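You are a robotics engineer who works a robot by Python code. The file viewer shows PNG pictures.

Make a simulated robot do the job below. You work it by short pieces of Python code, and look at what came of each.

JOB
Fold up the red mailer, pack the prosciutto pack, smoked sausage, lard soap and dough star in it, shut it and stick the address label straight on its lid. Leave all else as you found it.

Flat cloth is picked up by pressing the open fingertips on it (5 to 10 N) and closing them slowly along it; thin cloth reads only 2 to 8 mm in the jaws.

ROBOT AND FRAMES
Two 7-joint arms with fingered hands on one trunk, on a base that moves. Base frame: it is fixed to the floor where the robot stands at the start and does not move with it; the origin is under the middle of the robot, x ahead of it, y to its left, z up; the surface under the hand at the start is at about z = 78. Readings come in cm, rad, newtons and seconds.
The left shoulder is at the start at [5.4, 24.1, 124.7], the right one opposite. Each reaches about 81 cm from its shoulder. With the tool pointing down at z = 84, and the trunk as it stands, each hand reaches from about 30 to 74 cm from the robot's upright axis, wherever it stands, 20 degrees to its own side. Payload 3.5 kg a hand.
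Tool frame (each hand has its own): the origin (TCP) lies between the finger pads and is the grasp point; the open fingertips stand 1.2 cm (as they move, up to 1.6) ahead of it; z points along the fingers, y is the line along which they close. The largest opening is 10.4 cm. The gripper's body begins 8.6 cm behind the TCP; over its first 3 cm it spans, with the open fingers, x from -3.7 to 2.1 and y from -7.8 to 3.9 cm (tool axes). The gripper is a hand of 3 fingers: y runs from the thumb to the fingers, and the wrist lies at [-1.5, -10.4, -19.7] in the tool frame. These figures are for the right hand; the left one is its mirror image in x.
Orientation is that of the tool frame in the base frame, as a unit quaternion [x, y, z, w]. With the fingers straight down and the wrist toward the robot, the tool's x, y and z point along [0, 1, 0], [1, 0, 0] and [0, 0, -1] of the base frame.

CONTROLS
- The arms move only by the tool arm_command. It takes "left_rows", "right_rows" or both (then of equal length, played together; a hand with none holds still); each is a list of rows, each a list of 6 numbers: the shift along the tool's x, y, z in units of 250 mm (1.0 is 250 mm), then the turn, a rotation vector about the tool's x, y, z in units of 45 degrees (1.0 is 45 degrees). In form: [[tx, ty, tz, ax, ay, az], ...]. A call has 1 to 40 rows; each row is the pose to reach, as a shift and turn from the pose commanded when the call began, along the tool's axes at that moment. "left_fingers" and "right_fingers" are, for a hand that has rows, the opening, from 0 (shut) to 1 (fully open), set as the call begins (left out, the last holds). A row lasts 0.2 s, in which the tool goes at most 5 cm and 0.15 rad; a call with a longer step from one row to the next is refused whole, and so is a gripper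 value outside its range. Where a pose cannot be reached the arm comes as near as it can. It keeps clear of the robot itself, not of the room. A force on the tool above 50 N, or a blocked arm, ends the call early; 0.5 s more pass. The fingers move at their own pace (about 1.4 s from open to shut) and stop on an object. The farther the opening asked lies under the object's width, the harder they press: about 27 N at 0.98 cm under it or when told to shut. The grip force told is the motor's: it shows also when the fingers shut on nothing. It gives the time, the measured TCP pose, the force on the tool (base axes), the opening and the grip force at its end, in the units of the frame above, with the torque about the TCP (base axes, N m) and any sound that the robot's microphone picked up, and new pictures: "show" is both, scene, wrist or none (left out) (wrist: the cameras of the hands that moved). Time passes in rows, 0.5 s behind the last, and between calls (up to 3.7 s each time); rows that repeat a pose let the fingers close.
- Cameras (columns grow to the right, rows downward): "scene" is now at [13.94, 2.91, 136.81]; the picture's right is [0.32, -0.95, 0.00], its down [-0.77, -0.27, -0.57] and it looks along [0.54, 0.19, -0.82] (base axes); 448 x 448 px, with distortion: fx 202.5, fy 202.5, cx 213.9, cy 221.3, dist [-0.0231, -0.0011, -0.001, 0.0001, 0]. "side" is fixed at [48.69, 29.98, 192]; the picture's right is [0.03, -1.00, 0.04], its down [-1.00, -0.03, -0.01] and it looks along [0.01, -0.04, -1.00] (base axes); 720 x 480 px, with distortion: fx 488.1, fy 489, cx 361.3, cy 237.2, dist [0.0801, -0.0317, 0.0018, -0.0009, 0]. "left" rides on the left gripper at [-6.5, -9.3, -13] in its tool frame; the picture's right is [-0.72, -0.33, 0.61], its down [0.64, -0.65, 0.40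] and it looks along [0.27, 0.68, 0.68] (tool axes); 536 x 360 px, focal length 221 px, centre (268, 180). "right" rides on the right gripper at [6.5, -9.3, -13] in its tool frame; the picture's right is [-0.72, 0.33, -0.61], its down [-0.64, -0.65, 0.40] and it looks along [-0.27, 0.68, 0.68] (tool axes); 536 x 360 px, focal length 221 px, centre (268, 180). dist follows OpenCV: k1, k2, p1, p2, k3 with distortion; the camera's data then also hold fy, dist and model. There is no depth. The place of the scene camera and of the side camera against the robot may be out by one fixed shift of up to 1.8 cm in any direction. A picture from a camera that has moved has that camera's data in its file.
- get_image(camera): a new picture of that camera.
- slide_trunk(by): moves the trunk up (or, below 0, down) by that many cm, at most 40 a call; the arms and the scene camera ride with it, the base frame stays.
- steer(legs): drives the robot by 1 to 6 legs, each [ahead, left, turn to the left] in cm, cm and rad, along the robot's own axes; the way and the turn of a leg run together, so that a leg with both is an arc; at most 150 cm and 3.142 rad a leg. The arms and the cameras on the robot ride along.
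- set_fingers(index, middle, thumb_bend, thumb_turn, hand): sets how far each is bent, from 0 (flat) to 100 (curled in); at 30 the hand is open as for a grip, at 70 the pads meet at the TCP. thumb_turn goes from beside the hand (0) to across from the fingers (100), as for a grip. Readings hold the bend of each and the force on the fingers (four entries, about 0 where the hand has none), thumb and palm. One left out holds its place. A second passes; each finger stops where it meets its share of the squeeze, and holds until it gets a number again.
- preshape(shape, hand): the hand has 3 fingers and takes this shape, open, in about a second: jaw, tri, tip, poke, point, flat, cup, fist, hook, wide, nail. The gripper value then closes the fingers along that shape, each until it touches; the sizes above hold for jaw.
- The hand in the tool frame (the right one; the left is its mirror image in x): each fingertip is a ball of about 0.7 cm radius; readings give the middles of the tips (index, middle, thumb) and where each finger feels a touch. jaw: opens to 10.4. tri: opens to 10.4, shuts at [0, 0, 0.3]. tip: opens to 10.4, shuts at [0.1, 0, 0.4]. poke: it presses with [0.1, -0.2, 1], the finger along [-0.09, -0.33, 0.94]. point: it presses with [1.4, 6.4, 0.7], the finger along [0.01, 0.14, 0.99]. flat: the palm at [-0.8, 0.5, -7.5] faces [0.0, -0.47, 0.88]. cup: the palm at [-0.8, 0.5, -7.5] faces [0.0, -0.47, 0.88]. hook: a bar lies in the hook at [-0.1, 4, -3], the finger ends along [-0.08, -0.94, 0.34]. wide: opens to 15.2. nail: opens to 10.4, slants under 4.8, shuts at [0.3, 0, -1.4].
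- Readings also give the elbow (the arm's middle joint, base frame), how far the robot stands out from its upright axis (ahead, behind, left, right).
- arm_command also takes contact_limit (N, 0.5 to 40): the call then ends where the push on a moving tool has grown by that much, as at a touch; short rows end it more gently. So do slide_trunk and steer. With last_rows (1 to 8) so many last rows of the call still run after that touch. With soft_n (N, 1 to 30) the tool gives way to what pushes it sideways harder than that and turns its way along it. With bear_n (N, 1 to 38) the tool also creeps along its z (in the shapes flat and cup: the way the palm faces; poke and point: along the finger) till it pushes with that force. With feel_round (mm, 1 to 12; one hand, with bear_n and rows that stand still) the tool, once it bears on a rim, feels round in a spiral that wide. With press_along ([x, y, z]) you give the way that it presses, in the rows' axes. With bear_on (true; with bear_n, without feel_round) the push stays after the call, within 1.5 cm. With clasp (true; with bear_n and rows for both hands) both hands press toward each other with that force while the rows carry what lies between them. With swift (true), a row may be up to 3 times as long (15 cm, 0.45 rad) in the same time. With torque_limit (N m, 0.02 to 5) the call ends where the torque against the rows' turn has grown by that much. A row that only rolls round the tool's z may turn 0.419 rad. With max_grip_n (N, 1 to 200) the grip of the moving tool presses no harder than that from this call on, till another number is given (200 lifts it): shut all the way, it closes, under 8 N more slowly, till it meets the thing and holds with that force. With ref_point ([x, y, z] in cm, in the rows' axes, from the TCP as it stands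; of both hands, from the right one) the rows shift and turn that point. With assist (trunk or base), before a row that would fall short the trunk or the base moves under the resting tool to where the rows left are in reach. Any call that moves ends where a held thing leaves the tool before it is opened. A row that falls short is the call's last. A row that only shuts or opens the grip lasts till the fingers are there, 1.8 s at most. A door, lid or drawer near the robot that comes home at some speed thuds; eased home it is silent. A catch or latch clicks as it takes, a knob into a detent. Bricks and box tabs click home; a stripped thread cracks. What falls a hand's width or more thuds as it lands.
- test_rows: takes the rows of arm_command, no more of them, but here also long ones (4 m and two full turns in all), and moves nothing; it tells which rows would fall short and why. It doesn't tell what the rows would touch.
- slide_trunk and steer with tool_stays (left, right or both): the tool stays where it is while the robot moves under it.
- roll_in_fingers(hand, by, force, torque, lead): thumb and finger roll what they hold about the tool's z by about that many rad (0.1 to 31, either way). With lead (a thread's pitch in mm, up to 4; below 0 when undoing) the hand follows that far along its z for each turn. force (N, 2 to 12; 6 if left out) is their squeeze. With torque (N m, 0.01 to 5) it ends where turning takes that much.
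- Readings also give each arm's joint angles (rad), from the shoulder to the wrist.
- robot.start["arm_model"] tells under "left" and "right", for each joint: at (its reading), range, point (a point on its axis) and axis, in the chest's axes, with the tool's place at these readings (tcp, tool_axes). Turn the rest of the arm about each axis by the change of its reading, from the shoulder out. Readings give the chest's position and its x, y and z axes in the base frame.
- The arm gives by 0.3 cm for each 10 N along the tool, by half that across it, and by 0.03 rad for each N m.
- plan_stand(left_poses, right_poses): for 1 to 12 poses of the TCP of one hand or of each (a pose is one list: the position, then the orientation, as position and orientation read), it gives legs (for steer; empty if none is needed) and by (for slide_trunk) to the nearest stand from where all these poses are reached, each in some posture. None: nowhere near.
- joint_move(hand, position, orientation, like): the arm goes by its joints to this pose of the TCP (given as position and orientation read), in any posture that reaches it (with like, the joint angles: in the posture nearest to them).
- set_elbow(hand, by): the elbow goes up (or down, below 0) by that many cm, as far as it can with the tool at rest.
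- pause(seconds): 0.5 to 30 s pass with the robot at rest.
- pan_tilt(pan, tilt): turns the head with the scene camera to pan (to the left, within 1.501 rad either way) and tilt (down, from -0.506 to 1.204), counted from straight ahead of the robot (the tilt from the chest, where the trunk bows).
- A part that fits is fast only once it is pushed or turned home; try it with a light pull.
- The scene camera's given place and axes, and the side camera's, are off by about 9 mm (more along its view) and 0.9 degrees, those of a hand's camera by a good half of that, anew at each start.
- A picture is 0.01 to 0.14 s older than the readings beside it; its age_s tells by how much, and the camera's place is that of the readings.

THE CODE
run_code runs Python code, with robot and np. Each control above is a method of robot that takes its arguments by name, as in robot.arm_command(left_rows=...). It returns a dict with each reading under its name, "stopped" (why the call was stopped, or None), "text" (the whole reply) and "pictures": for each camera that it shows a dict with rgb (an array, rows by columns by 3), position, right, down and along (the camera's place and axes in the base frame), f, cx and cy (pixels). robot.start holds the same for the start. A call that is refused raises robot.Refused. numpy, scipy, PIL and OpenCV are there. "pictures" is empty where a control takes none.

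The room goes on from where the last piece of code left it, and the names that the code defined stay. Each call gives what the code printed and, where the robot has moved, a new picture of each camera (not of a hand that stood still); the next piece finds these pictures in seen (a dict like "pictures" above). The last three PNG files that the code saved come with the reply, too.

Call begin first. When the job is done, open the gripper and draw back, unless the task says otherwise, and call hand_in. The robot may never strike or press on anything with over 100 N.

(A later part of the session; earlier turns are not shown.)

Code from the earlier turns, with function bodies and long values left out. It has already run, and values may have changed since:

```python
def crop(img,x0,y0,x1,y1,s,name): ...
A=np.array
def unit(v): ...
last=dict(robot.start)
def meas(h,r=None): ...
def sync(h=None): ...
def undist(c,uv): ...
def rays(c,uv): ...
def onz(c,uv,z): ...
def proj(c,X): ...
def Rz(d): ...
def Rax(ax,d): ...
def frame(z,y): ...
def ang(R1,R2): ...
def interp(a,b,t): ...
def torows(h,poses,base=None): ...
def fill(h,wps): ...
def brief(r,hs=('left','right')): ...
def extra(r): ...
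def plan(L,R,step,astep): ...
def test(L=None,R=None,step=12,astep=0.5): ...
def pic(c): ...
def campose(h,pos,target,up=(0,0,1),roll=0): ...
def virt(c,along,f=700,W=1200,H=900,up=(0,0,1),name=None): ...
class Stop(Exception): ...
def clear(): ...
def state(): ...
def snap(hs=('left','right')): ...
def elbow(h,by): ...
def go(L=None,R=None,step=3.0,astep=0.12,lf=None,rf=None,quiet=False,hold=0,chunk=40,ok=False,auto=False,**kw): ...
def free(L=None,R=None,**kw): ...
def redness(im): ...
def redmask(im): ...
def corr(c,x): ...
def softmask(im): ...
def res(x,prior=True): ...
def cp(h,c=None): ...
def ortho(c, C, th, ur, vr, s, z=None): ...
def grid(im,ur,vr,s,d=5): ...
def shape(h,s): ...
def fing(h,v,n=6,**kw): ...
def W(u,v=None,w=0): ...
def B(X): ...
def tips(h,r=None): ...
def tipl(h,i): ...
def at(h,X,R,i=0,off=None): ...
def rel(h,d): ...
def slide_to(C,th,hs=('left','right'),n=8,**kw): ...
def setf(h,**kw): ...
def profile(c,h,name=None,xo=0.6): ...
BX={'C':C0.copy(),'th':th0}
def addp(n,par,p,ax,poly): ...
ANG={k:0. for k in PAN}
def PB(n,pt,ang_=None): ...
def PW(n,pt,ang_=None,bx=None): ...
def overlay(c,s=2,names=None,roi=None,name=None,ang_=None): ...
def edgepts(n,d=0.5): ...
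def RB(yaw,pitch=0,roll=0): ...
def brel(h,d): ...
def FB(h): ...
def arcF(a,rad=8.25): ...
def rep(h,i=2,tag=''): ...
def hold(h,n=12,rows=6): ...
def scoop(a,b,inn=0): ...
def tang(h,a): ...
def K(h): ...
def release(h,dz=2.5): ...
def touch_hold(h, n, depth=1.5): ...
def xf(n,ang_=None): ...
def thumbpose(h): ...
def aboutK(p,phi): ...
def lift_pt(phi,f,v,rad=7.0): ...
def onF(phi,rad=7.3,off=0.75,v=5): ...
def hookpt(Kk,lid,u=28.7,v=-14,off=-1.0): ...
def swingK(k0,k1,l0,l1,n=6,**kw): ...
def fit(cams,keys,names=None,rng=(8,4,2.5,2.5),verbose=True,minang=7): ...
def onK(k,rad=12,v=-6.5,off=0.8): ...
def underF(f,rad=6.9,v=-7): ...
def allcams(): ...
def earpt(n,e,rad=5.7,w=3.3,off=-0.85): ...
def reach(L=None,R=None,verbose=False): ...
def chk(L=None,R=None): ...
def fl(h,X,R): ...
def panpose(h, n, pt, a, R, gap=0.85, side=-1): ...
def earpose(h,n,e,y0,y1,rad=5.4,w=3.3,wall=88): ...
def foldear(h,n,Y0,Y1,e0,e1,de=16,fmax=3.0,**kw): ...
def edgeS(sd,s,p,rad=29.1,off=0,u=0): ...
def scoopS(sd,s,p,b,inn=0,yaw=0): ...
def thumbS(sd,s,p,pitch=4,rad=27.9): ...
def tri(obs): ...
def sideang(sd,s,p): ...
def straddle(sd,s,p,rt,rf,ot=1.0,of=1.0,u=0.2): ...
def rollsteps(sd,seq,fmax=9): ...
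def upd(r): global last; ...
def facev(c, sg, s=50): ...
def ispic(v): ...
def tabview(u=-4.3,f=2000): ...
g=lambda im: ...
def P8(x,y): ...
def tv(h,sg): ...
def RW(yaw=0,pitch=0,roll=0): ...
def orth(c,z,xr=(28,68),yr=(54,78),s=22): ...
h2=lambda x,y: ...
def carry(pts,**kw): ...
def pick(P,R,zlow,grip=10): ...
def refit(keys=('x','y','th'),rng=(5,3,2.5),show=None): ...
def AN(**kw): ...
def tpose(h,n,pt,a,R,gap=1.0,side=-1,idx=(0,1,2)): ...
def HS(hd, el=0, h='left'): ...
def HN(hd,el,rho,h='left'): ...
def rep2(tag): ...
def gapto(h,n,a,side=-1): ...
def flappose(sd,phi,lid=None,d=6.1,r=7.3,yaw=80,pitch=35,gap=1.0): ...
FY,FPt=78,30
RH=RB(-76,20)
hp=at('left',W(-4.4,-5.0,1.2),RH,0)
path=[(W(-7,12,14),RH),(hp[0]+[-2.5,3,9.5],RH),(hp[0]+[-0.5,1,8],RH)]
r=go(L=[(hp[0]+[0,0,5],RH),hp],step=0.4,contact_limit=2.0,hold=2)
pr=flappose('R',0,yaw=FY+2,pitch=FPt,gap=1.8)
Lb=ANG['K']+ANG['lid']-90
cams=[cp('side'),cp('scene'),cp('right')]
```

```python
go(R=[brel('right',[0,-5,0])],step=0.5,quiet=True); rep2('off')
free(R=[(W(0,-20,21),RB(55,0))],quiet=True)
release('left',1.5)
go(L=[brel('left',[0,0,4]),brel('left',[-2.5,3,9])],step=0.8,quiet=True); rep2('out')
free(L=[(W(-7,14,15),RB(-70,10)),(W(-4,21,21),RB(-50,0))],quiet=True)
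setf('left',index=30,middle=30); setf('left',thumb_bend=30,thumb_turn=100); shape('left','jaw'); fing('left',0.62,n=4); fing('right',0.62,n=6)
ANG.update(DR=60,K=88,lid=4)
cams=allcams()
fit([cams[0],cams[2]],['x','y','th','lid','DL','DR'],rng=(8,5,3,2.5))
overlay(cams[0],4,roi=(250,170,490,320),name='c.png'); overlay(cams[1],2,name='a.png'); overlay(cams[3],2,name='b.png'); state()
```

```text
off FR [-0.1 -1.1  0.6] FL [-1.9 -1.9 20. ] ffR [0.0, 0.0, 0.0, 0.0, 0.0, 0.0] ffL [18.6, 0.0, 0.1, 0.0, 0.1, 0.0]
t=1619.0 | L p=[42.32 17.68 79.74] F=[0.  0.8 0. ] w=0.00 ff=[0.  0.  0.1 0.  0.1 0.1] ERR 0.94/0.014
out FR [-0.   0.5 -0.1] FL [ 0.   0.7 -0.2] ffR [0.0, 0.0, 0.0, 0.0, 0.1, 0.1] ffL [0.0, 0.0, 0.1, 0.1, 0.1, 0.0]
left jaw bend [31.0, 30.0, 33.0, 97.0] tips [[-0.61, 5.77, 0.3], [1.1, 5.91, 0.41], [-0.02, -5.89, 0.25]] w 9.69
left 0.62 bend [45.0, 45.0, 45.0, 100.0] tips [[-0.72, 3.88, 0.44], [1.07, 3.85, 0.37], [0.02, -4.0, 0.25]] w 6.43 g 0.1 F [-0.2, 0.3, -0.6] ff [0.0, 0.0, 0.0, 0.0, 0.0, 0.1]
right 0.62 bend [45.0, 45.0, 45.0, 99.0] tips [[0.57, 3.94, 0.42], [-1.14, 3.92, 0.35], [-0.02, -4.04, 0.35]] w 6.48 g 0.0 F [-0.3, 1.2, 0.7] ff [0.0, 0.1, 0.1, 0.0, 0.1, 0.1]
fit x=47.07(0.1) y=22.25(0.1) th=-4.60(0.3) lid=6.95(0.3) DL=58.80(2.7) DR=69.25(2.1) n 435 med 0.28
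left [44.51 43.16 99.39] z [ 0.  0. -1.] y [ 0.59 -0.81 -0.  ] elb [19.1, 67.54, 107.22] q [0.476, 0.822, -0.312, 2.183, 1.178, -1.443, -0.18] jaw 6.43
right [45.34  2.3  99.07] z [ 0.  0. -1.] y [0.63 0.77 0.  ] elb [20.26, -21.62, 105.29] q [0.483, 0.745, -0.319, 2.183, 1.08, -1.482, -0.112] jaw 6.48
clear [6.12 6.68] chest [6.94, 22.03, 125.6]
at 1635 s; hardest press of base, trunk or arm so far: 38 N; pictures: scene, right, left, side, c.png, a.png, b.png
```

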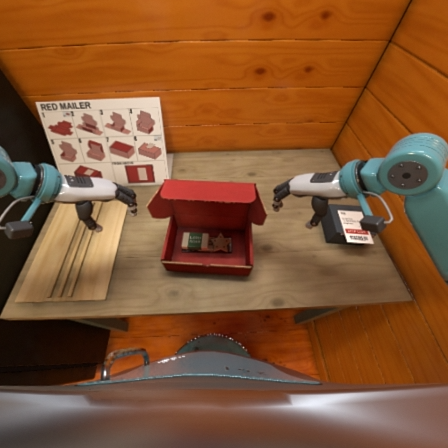

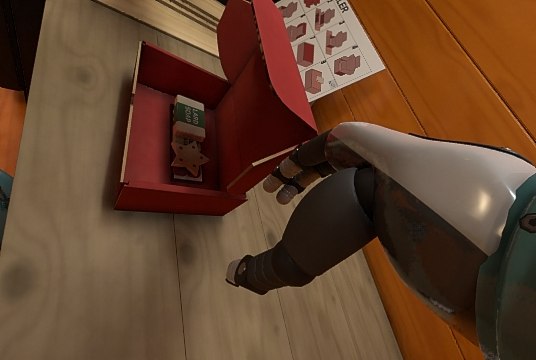

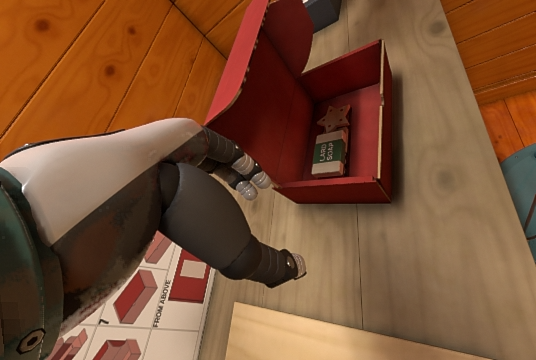

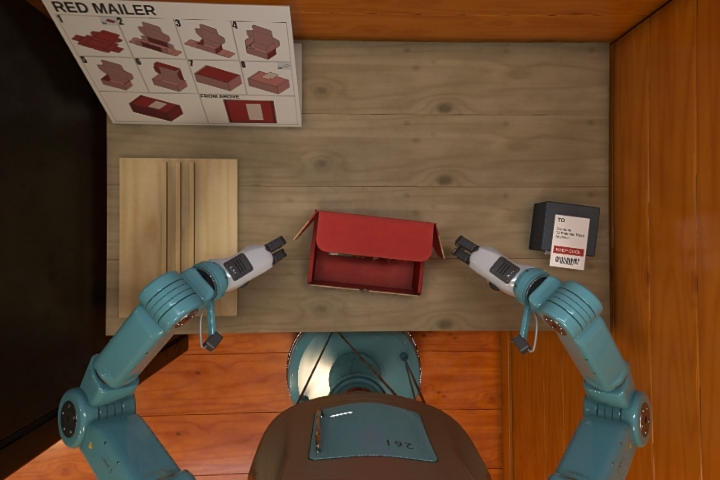

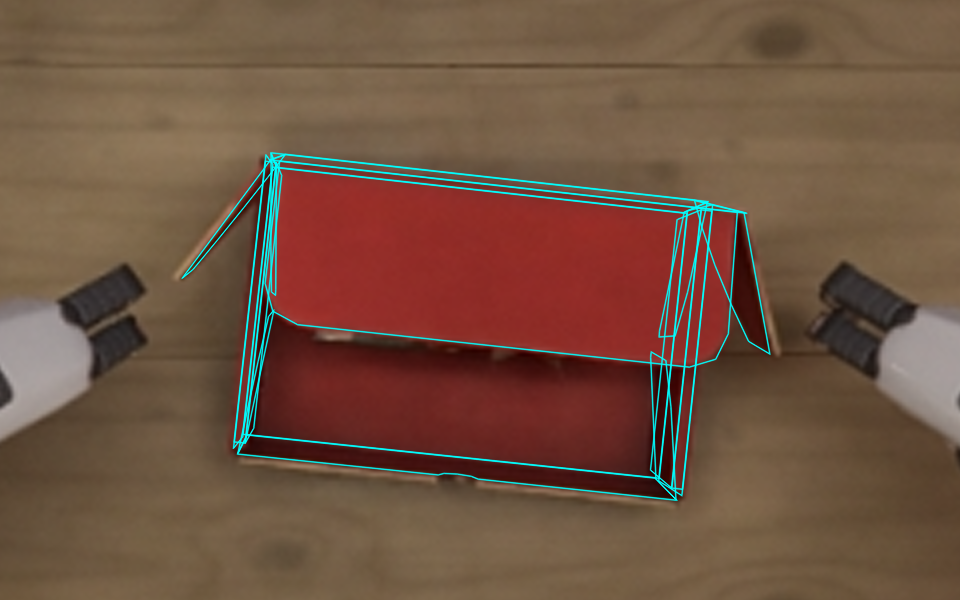

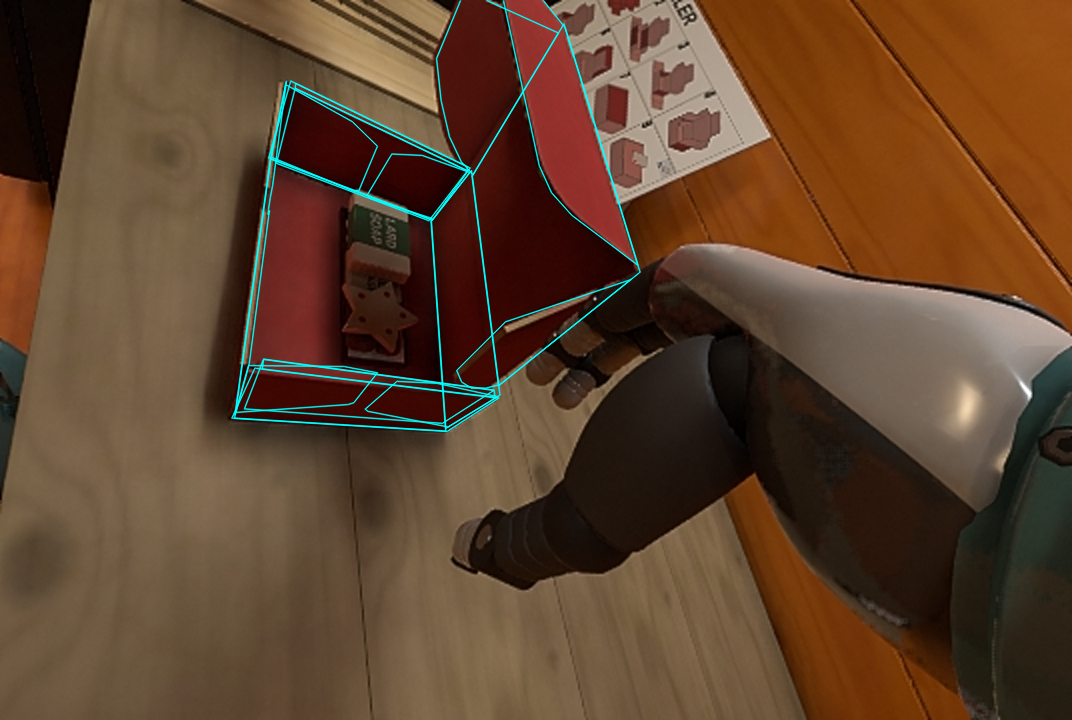

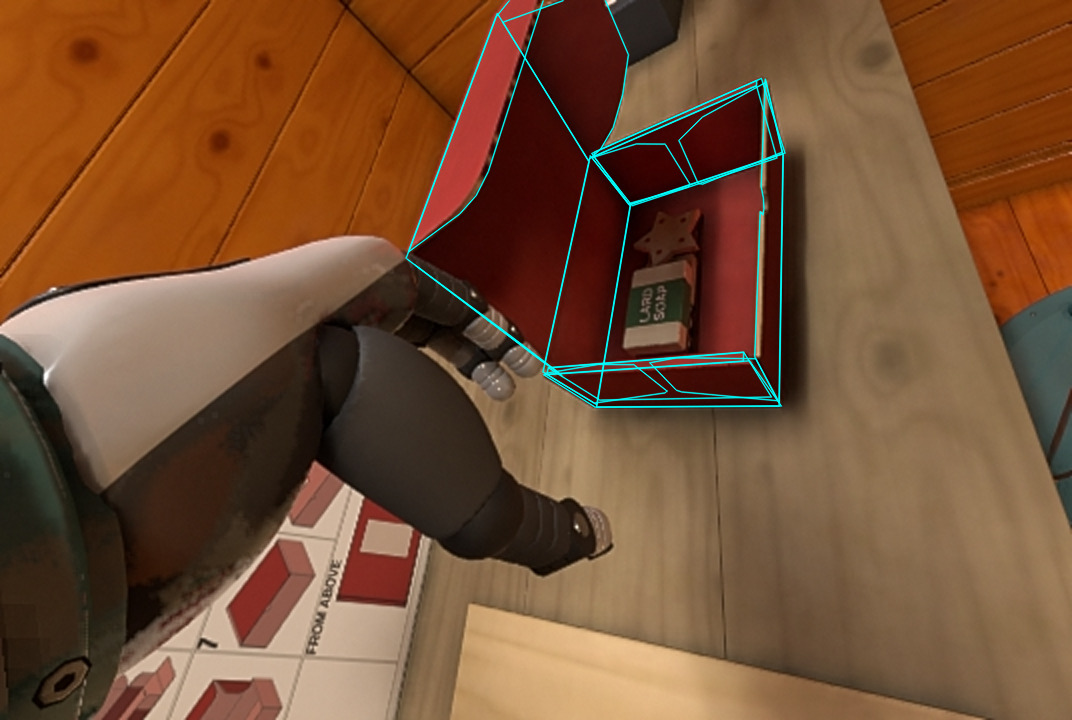

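```python
def corner(sd,theta,dv=0.0,dr=0.0,dn=0.0,phi=96,rt=11.8,rf=11.3,d=4.6,follow=0.35,lean0=0):
    sg=1 if sd=='L' else -1; h='left' if sd=='L' else 'right'
    a=AN(K=90,lid=theta); Rl_,tl=xf('lid',a)
    tp=A([[-sg*0.62,3.92,0.42],[0,-4.02,0.3]]); Lh=np.linalg.norm(tp[0]-tp[1])
    f=np.radians(phi)
    Tm=A([16.1+rt,sg*(11.25+d*np.cos(f)+0.95*np.sin(f)),d*np.sin(f)-0.95*np.cos(f)])
    dz_=Tm[2]+1.0; dvv=np.sqrt(Lh**2-dz_**2-(rt-rf)**2)
    Ix=A([16.1+rf,Tm[1]-sg*dvv,-1.0])
    off=A([dr,sg*dv,dn])
    Tw=W(Rl_@(Tm+off)+tl); Iw=W(Rl_@(Ix+off)+tl)
    e=unit(Iw-Tw); t=np.radians(lean0+theta*follow); zr=Rz(BX['th'])@A([np.sin(t),0,-np.cos(t)])
    z=unit(zr-e*(e@zr)); Mw=np.stack([e,z,np.cross(e,z)],1)
    et=unit(tp[0]-tp[1]); zt=unit(A([0,0,1.])-et*et[2]); Mt=np.stack([et,zt,np.cross(et,zt)],1)
    R=Mw@Mt.T
    return (Tw-R@tp[1],R)
TH0=ANG['K']+ANG['lid']-90; print(TH0)
for sd in 'LR':
    seq=[corner(sd,TH0,dv=4.5,dr=8,dn=-0.6),corner(sd,TH0,dv=4.5,dn=-0.6),corner(sd,TH0),corner(sd,20),corner(sd,35),corner(sd,52)]
    for p in seq: print(sd,B(p[0]).round(1),'wrist',B(p[0]+p[1]@A([1.5*(1 if sd=='L' else -1),-10.4,-19.7])).round(1))
    print(reach(**{sd:seq}))
```

```text
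4.9545289177467
L [ 5.2 13.6 28. ] wrist [-2.3 21.4 47.5]
L [ 5.8 13.6 20. ] wrist [-1.7 21.4 39.6]
L [ 5.3  9.1 20. ] wrist [-2.3 16.9 39.5]
L [ 2.3  9.2 18.9] wrist [-8.4 18.5 36.1]
L [-0.2  9.2 17. ] wrist [-13.3  20.2  31.3]
L [-2.3  9.2 14.3] wrist [-17.1  22.2  24.8]
True
R [  5.2 -13.6  28. ] wrist [ -2.3 -21.4  47.5]
R [  5.8 -13.6  20. ] wrist [ -1.7 -21.4  39.6]
R [ 5.3 -9.1 20. ] wrist [ -2.3 -16.9  39.5]
R [ 2.3 -9.2 18.9] wrist [ -8.4 -18.5  36.1]
R [-0.2 -9.2 17. ] wrist [-13.3 -20.2  31.3]
R [-2.3 -9.2 14.3] wrist [-17.1 -22.2  24.8]
True
at 1635 s; hardest press of base, trunk or arm so far: 38 N; pictures: scene, side
```

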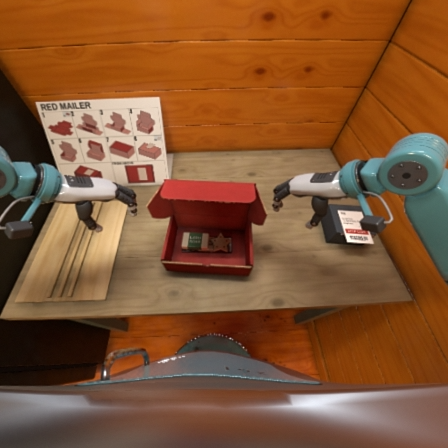

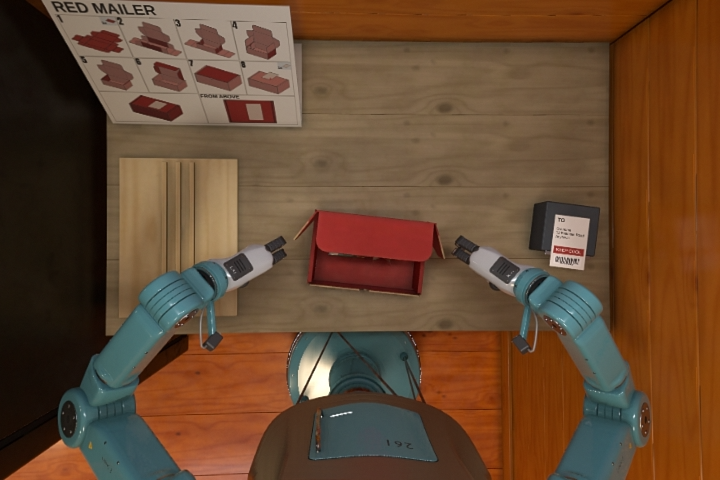

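```python
BX['C'][1]=22.28; BX['th']=-4.5
pL=corner('L',TH0,dv=4.7,dr=8,dn=-0.7); pR=corner('R',TH0,dv=4.7,dr=8,dn=-0.7)
free(L=[(W(-2,20,28),pL[1]),pL],R=[(W(-2,-20,28),pR[1]),pR],quiet=True); state()
go(L=[corner('L',TH0,dv=4.7,dn=-0.7)],R=[corner('R',TH0,dv=4.7,dn=-0.7)],step=0.7,hold=2,quiet=True); rep2('down')
print(gapto('left','DL',ANG),gapto('left','lid',ANG),gapto('right','DR',ANG),gapto('right','lid',ANG))
cams=allcams(); overlay(cams[1],2,name='a.png'); overlay(cams[3],2,name='b.png')
```

```text
left [ 53.39  35.54 106.5 ] z [ 0.03  0.   -1.  ] y [ 0.72 -0.7   0.02] elb [30.45, 59.66, 108.9] q [0.93, 0.515, -0.545, 1.946, 0.965, -1.616, 0.084] jaw 6.43
right [ 51.2    8.3  106.22] z [ 0.02 -0.   -1.  ] y [0.82 0.58 0.02] elb [29.41, -15.47, 107.98] q [0.859, 0.508, -0.513, 2.091, 0.843, -1.703, 0.276] jaw 6.48
clear [14.52 13.38] chest [7.04, 22.11, 125.41]
down FR [0.3 0.2 0. ] FL [-0.1 -0.1 -0.6] ffR [0.0, 0.1, 0.0, 0.1, 0.1, 0.0] ffL [0.1, 0.1, 0.0, 0.1, 0.1, 0.0]
(array([0.35, 2.13, 2.27]), [[27.5, 9.7], [27.6, 9.5], [28.1, 17.4]]) (array([ 1.48,  2.6 , -4.08]), [[27.5, 10.8], [27.6, 12.2], [28.1, 16.4]]) (array([0.11, 1.73, 3.27]), [[27.4, -9.7], [27.4, -9.2], [27.8, -17.1]]) (array([ 1.47,  2.55, -4.28]), [[27.4, -10.8], [27.4, -12.1], [27.8, -16.4]])
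at 1642 s; hardest press of base, trunk or arm so far: 38 N; pictures: scene, right, left, side, a.png, b.png
```

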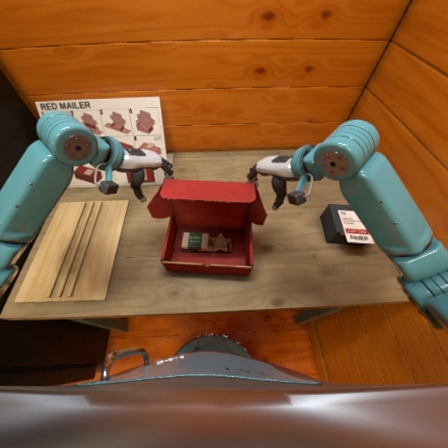

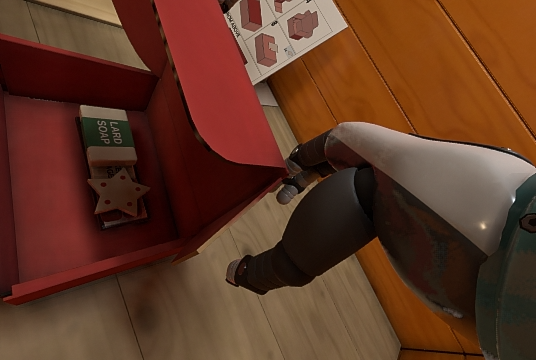

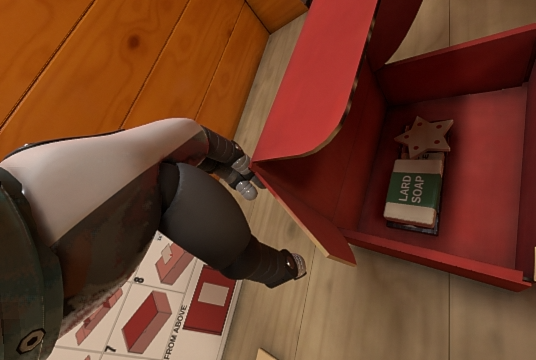

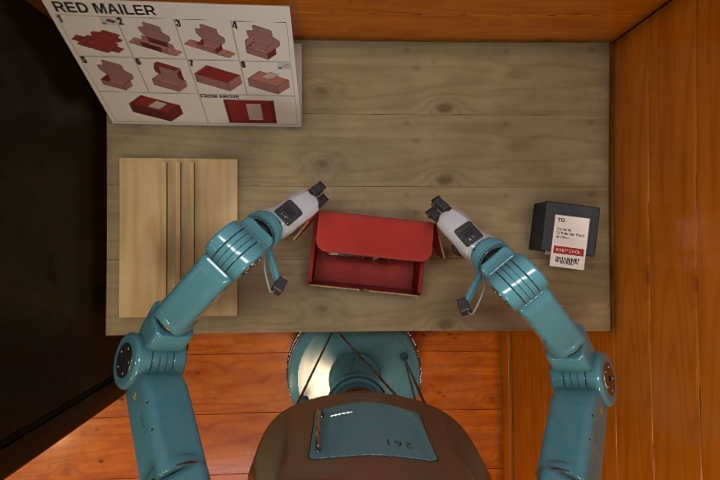

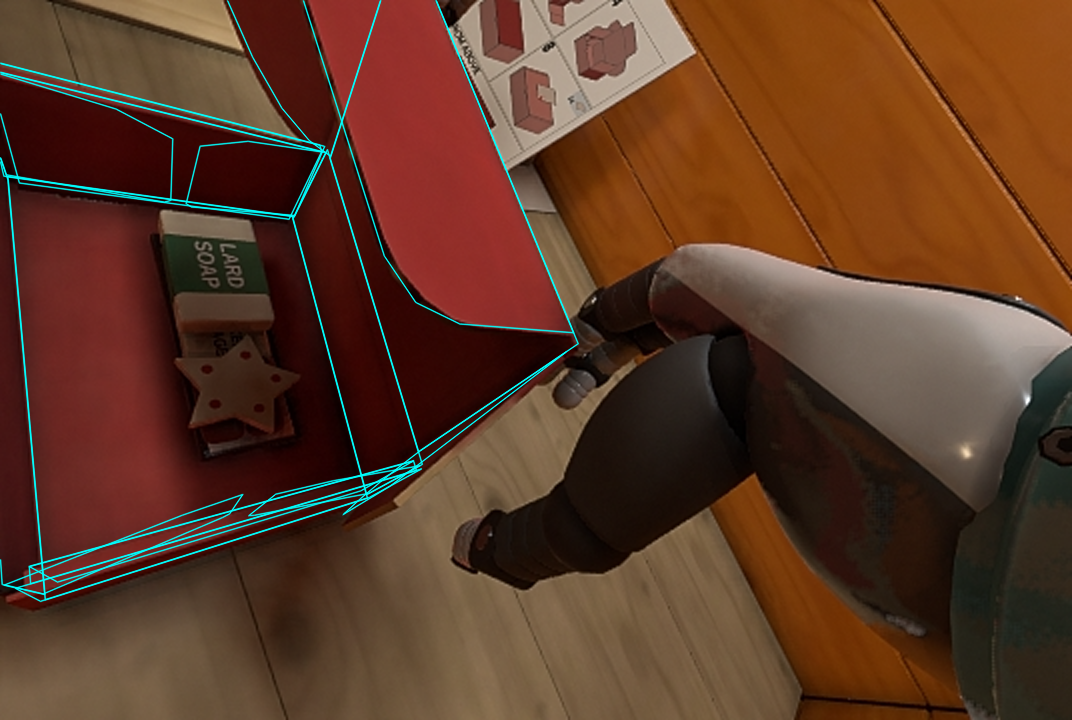

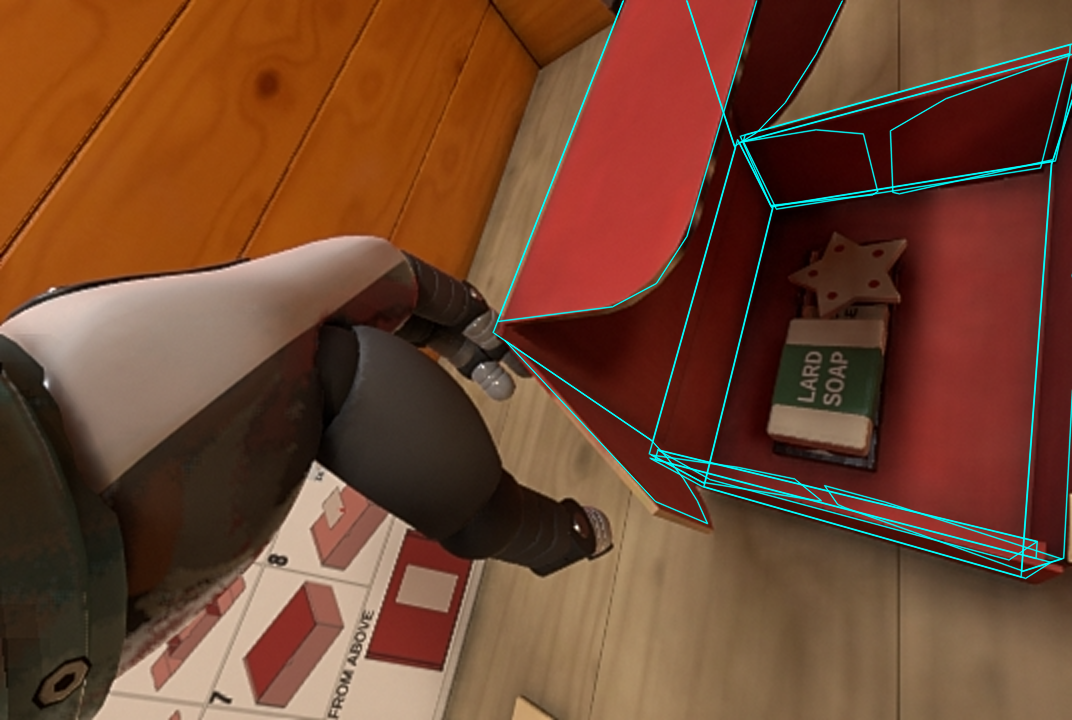

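```python
for dl,dr_,dn in ((3.2,2.3,-0.5),(2.2,1.6,-0.4),(1.1,0.8,-0.3),(0,0,-0.2)):
    go(L=[corner('L',TH0,dv=dl,dn=dn)],R=[corner('R',TH0,dv=dr_,dn=dn)],step=0.3,hold=2,quiet=True); rep2(dl)
for t in (10,15,20):
    go(L=[corner('L',t)],R=[corner('R',t)],step=0.3,hold=2,quiet=True); rep2(t)
ANG.update(K=90,lid=20,DL=95,DR=95)
print(gapto('left','DL',ANG)[0],gapto('left','lid',ANG)[0],gapto('right','DR',ANG)[0],gapto('right','lid',ANG)[0])
cams=allcams(); overlay(cams[1],2,name='a.png'); overlay(cams[3],2,name='b.png'); overlay(cams[0],4,roi=(250,170,490,320),name='c.png')
```

```text
3.2 FR [-0.3 -0.6 -0.1] FL [0.3 0.1 0. ] ffR [0.1, 0.1, 0.1, 0.0, 0.5, 0.0] ffL [0.0, 0.0, 0.1, 0.0, 0.1, 0.0]
2.2 FR [ 0.3 -1.   0.4] FL [0.1 0.5 0.1] ffR [0.1, 0.0, 0.1, 0.0, 0.8, 0.1] ffL [0.1, 0.0, 0.1, 0.0, 0.5, 0.0]
1.1 FR [-0.  -1.3  0.4] FL [-0.1  0.6 -0.1] ffR [0.0, 0.0, 0.0, 0.0, 1.4, 0.0] ffL [0.0, 0.1, 0.0, 0.0, 0.9, 0.1]
0 FR [ 0.1 -2.4 -0. ] FL [-0.1  1.2  0.2] ffR [0.0, 0.1, 0.0, 0.0, 1.9, 0.0] ffL [0.0, 0.1, 0.0, 0.0, 1.5, 0.1]
10 FR [ 0.2 -1.6  0.6] FL [ 0.3  1.  -0.1] ffR [2.2, 0.0, 0.0, 0.0, 2.7, 0.0] ffL [1.5, 0.0, 0.1, 0.0, 1.7, 0.0]
15 FR [ 1.1 -1.3  0.1] FL [0.1 1.3 0.2] ffR [0.8, 0.0, 0.0, 0.1, 1.2, 0.1] ffL [0.6, 0.1, 0.0, 0.0, 1.1, 0.0]
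20 FR [ 0.4 -0.6  0.3] FL [0.9 1.3 1. ] ffR [0.7, 0.0, 0.0, 0.0, 0.9, 0.0] ffL [0.9, 0.1, 0.1, 0.0, 1.5, 0.0]
[-4.95 -3.72  0.76] [ 0.8   1.85 -4.4 ] [-5.   -3.75  0.76] [ 0.79  1.78 -4.65]
at 1654 s; hardest press of base, trunk or arm so far: 38 N; pictures: scene, right, left, side, a.png, b.png, c.png
```

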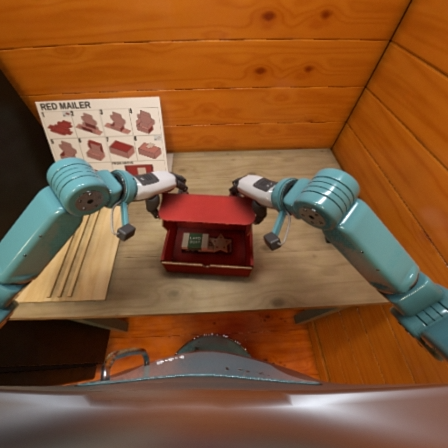

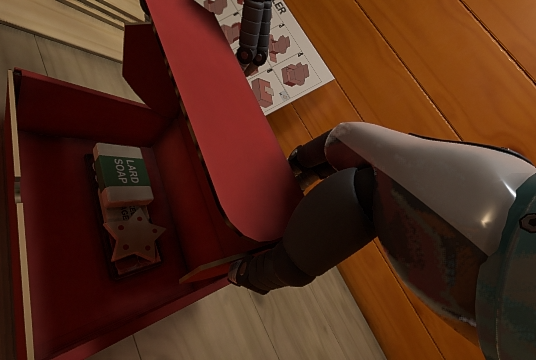

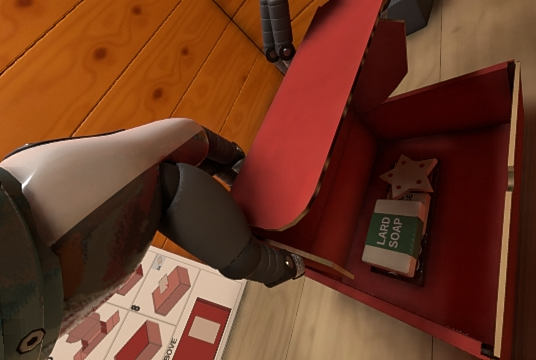

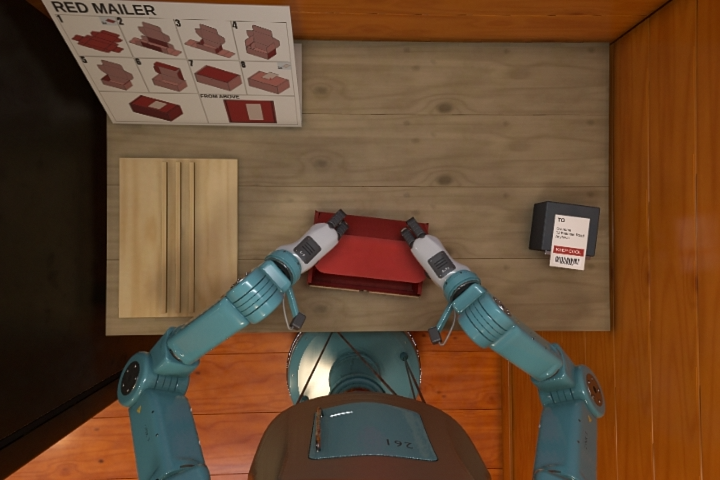

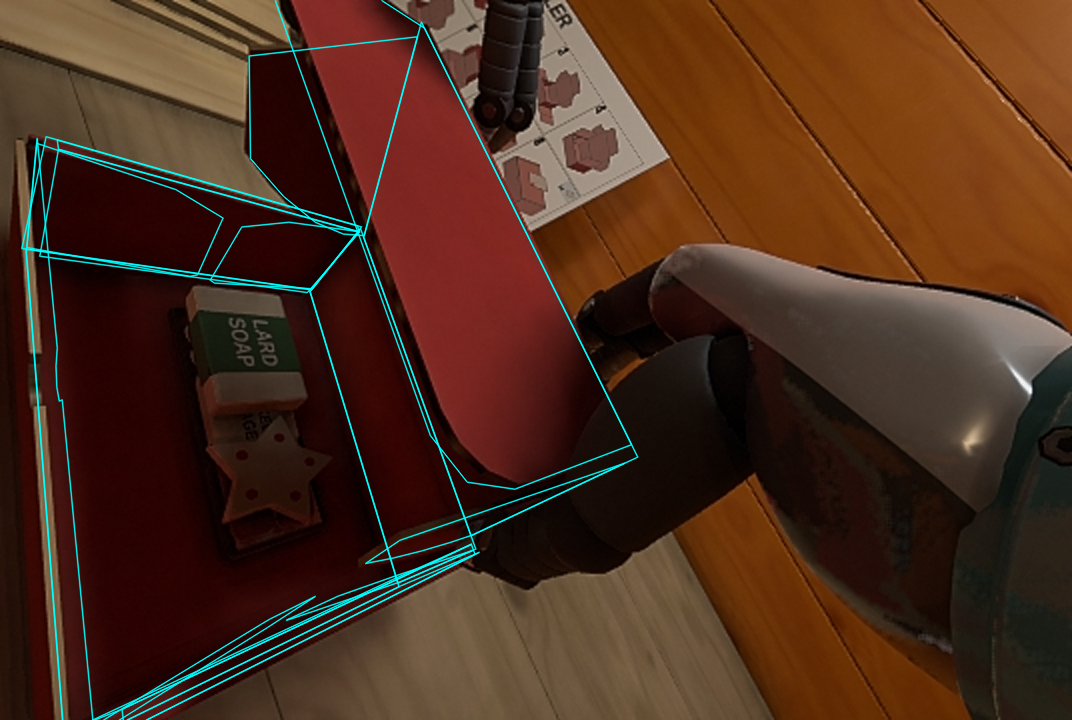

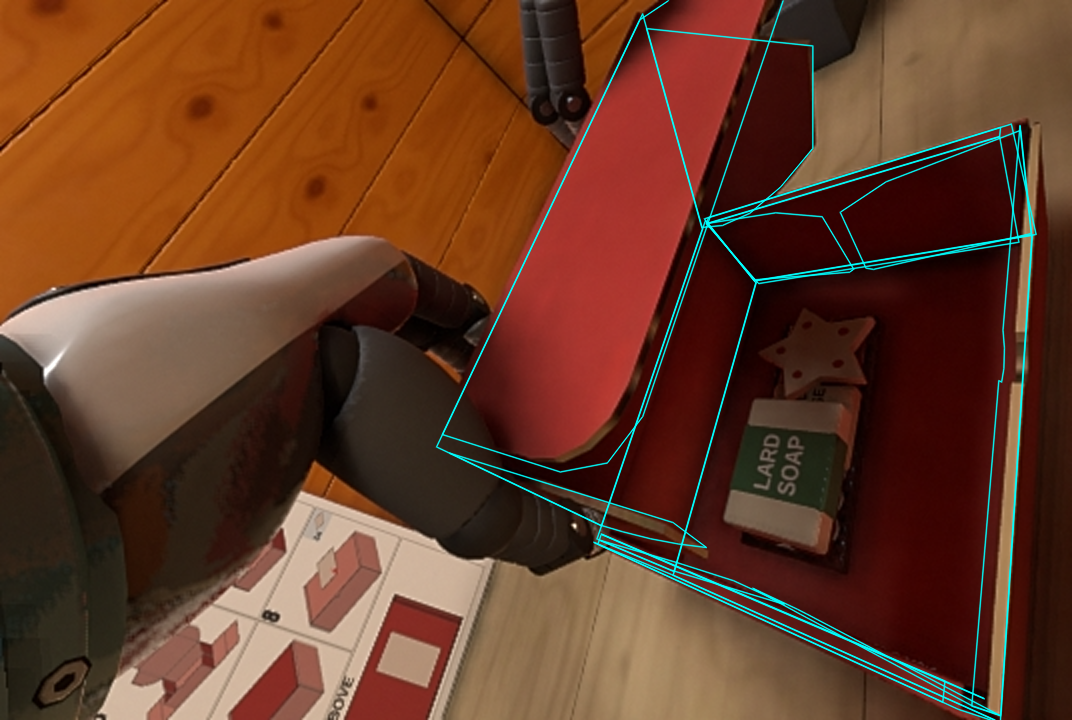

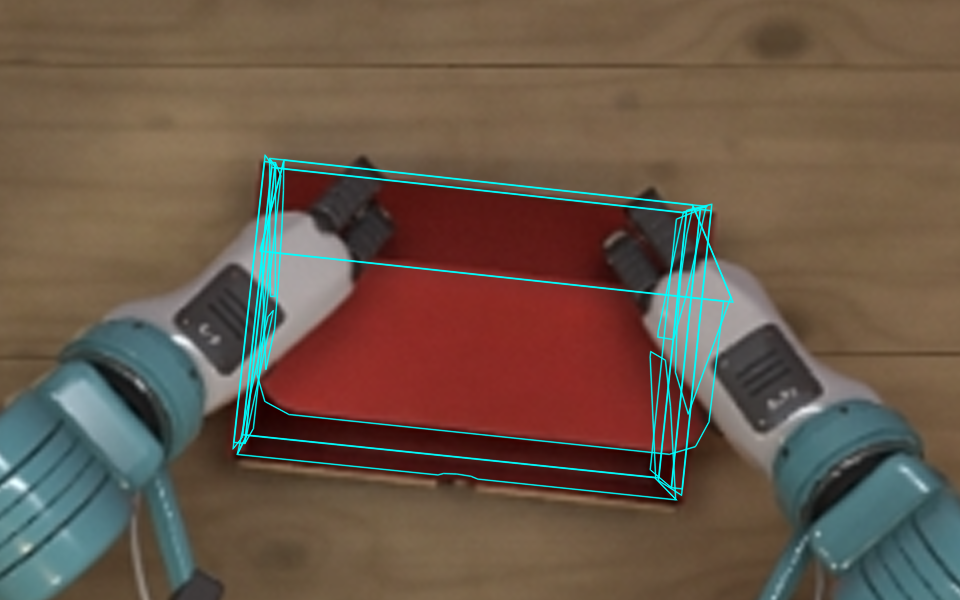

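```python
BX['C'][0]-=0.2
for t in (25,30,35,40,45,51):
    go(L=[corner('L',t)],R=[corner('R',t)],step=0.3,hold=2,quiet=True); rep2(t)
    if max(last['left_finger forces']+last['right_finger forces'])>5: break
ANG.update(lid=t); state()
cams=allcams(); fit([cams[0],cams[2]],['x','y','th','lid'],rng=(5,3,2.5))
overlay(cams[1],2,name='a.png'); overlay(cams[3],2,name='b.png'); overlay(cams[2],4,roi=(130,150,300,290),name='c.png')
```

```text
25 FR [ 0.7 -1.   0.5] FL [0.6 1.5 0.7] ffR [1.0, 0.0, 0.0, 0.1, 1.1, 0.0] ffL [0.9, 0.1, 0.0, 0.1, 1.1, 0.0]
30 FR [ 0.3 -1.   0.7] FL [0.9 1.2 0.5] ffR [0.8, 0.0, 0.1, 0.0, 1.1, 0.1] ffL [1.1, 0.0, 0.1, 0.0, 1.3, 0.0]
35 FR [ 0.5 -1.3  1.3] FL [0.5 1.3 0.7] ffR [1.1, 0.0, 0.0, 0.0, 1.2, 0.1] ffL [1.0, 0.1, 0.0, 0.0, 1.0, 0.1]
40 FR [ 0.8 -1.2  1. ] FL [0.3 0.4 0.9] ffR [1.1, 0.0, 0.0, 0.1, 1.0, 0.1] ffL [0.7, 0.0, 0.0, 0.1, 1.1, 0.0]
45 FR [ 0.7 -1.3  0.5] FL [0.1 1.1 1.2] ffR [1.0, 0.0, 0.0, 0.0, 1.1, 0.0] ffL [0.9, 0.0, 0.0, 0.1, 1.1, 0.1]
51 FR [ 0.3 -1.3  0.8] FL [0.3 1.1 1.3] ffR [1.1, 0.0, 0.0, 0.0, 1.4, 0.0] ffL [0.9, 0.0, 0.0, 0.1, 1.2, 0.0]
left [45.43 31.58 92.86] z [ 0.49 -0.3  -0.82] y [ 0.49 -0.68  0.54] elb [11.69, 65.16, 101.82] q [0.098, 0.726, -0.585, 2.206, 0.466, -0.49, -0.061] jaw 5.99
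right [43.89 13.3  92.83] z [ 0.53  0.22 -0.82] y [0.59 0.6  0.54] elb [9.54, -18.85, 100.24] q [0.01, 0.649, -0.627, 2.293, 0.0, -0.607, 0.284] jaw 6.07
clear [9.12 9.68] chest [7.03, 22.09, 125.41]
fit x=46.13(0.1) y=22.06(0.1) th=-4.91(0.5) lid=50.73(1.8) n 378 med 0.3
at 1662 s; hardest press of base, trunk or arm so far: 38 N; pictures: scene, right, left, side, a.png, b.png, c.png
```

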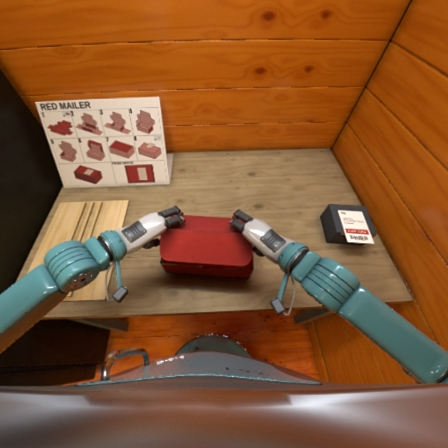

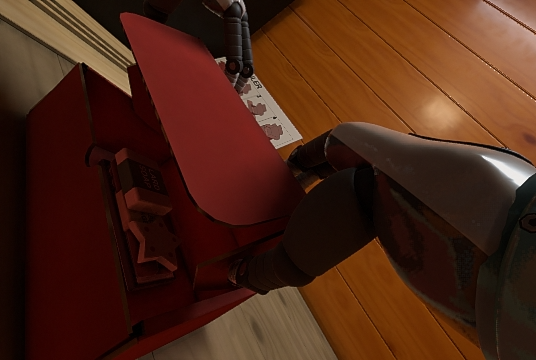

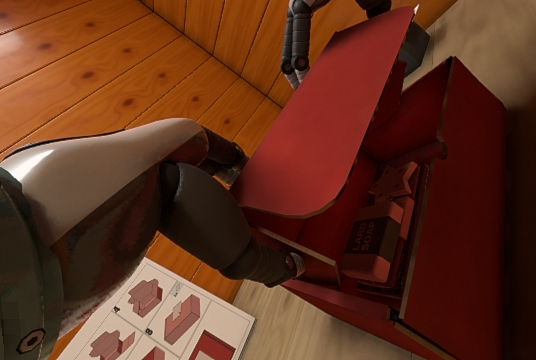

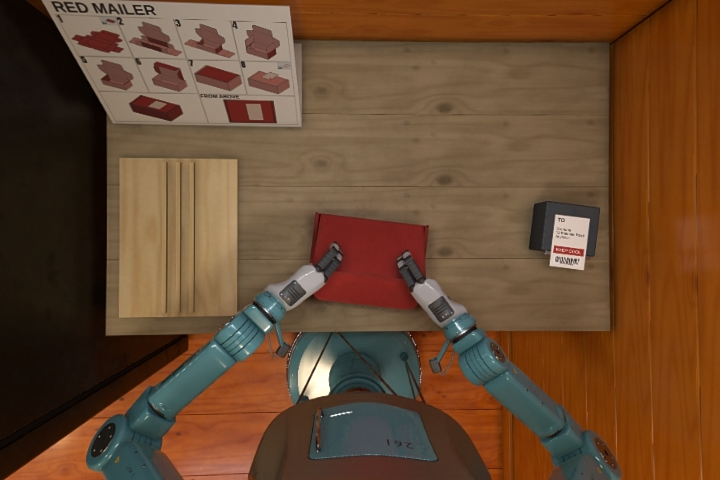

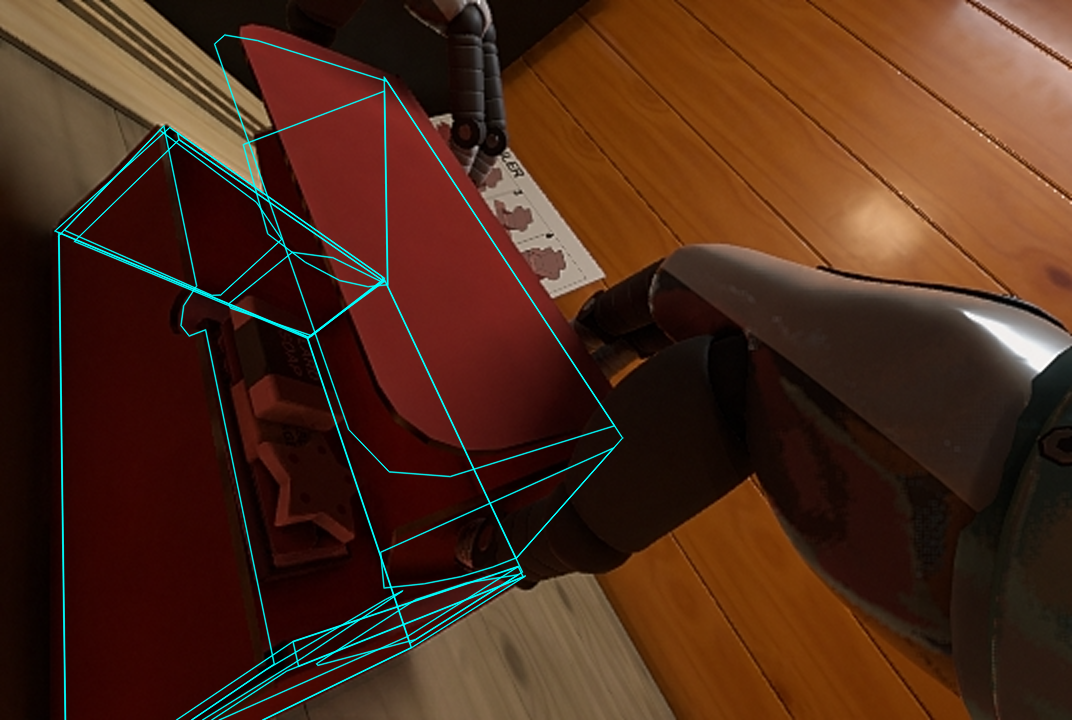

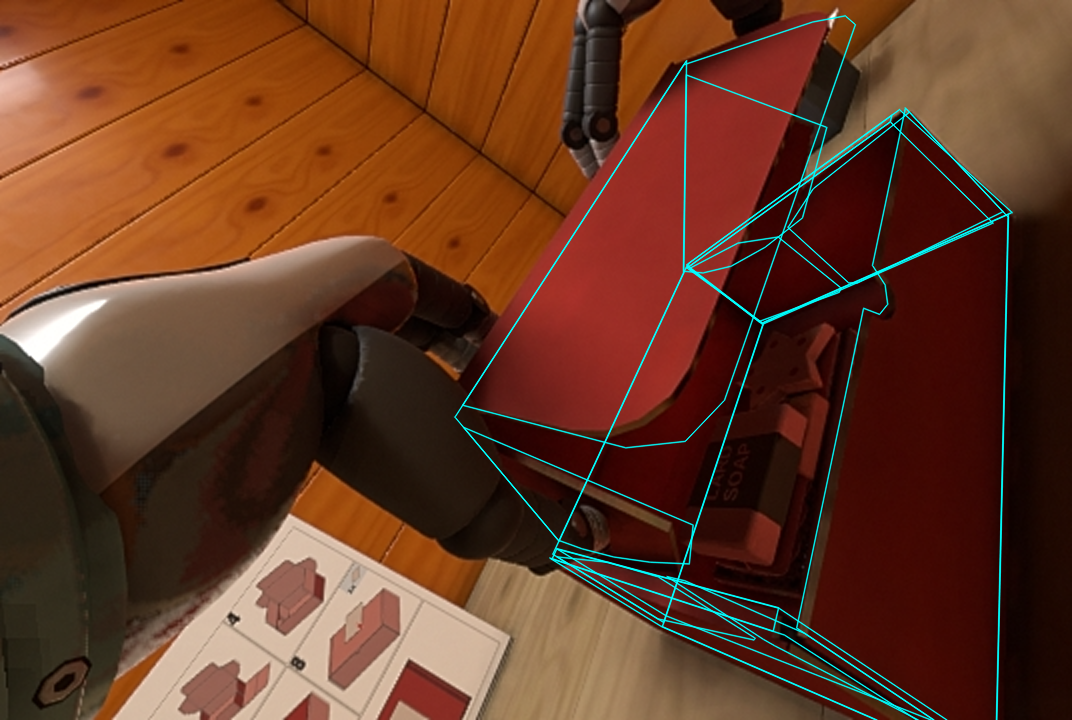

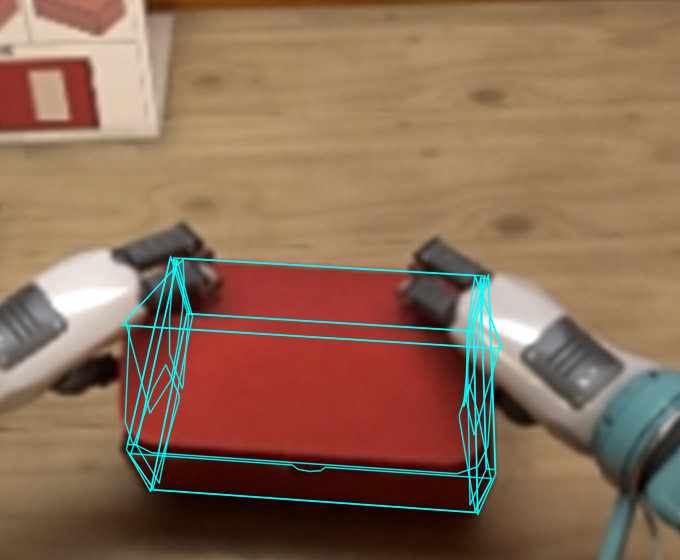

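```python
BX['C'][1]=22.2; BX['th']=-4.7; BX['C'][0]=46.2
print(gapto('left','lid',AN(lid=48)),gapto('right','lid',AN(lid=48)))
for t in (52,57):
    go(L=[corner('L',t,rt=12.1,rf=11.6,follow=0.3)],R=[corner('R',t,rt=12.1,rf=11.6,follow=0.3)],step=0.3,hold=2,quiet=True); rep2(t)
go(L=[corner('L',57,dv=1.2,rt=12.1,rf=11.6,follow=0.3)],R=[corner('R',57,dv=1.2,rt=12.1,rf=11.6,follow=0.3)],step=0.3,hold=2,quiet=True); rep2('thumbs off')
go(L=[corner('L',57,dv=3,dn=-3,rt=12.1,rf=11.6,follow=0.3)],step=0.5,hold=2,quiet=True); rep2('left off')
ANG.update(lid=56,DL=90,DR=90,T=73)
cams=allcams(); fit([cams[0],cams[2]],['x','y','th'],rng=(5,3,2.5)); fit([cams[1],cams[3]],['lid','T'],names=['T','lid'],rng=(10,5,3))
overlay(cams[1],2,name='a.png'); overlay(cams[3],2,name='b.png'); print(gapto('right','lid',ANG)); state()
```

```text
(array([ 0.64,  1.59, -4.75]), [[27.0, 6.5], [26.3, 7.8], [27.1, 11.9]]) (array([ 0.64,  1.58, -4.78]), [[27.0, -6.2], [26.4, -7.5], [27.1, -11.5]])
52 FR [ 0.7 -1.4  1.1] FL [1.3 1.8 0. ] ffR [0.8, 0.0, 0.0, 0.0, 1.1, 0.0] ffL [1.0, 0.0, 0.1, 0.0, 1.4, 0.0]
57 FR [ 0.5 -1.3  1.5] FL [-0.4  1.1  0.3] ffR [1.2, 0.1, 0.0, 0.0, 1.2, 0.0] ffL [0.4, 0.1, 0.1, 0.0, 1.1, 0.0]
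t=1666.2 STOP:stopped in row 6 (right hand): the held thing left the tool; the commanded pose is now the measured one | L p=[43.95 32.71 92.11] F=[ 0.2 -0.6  0.1] w=6.39 ff=[0.  0.  0.  0.  0.1 0.1] | R p=[42.23 12.13 91.87] F=[ 0.9 -0.4  0.2] w=6.50 ff=[0.5 0.  0.  0.1 0.  0.1]
   > stopped in row 6 (right hand): the held thing left the tool; the commanded pose is now the measured one
Traceback (most recent call last):
  File "code164", line 5, in <module>
    go(L=[corner('L',57,dv=1.2,rt=12.1,rf=11.6,follow=0.3)],R=[corner('R',57,dv=1.2,rt=12.1,rf=11.6,follow=0.3)],step=0.3,hold=2,quiet=True); rep2('thumbs off')
    ~~^^^^^^^^^^^^^^^^^^^^^^^^^^^^^^^^^^^^^^^^^^^^^^^^^^^^^^^^^^^^^^^^^^^^^^^^^^^^^^^^^^^^^^^^^^^^^^^^^^^^^^^^^^^^^^^^^^^^^^^^^^^^^^^^^^^^^^
  File "code11", line 25, in go
    raise Stop(r['stopped'])
Stop: stopped in row 6 (right hand): the held thing left the tool; the commanded pose is now the measured one
at 1666 s; hardest press of base, trunk or arm so far: 38 N; pictures: scene, right, left, side
```

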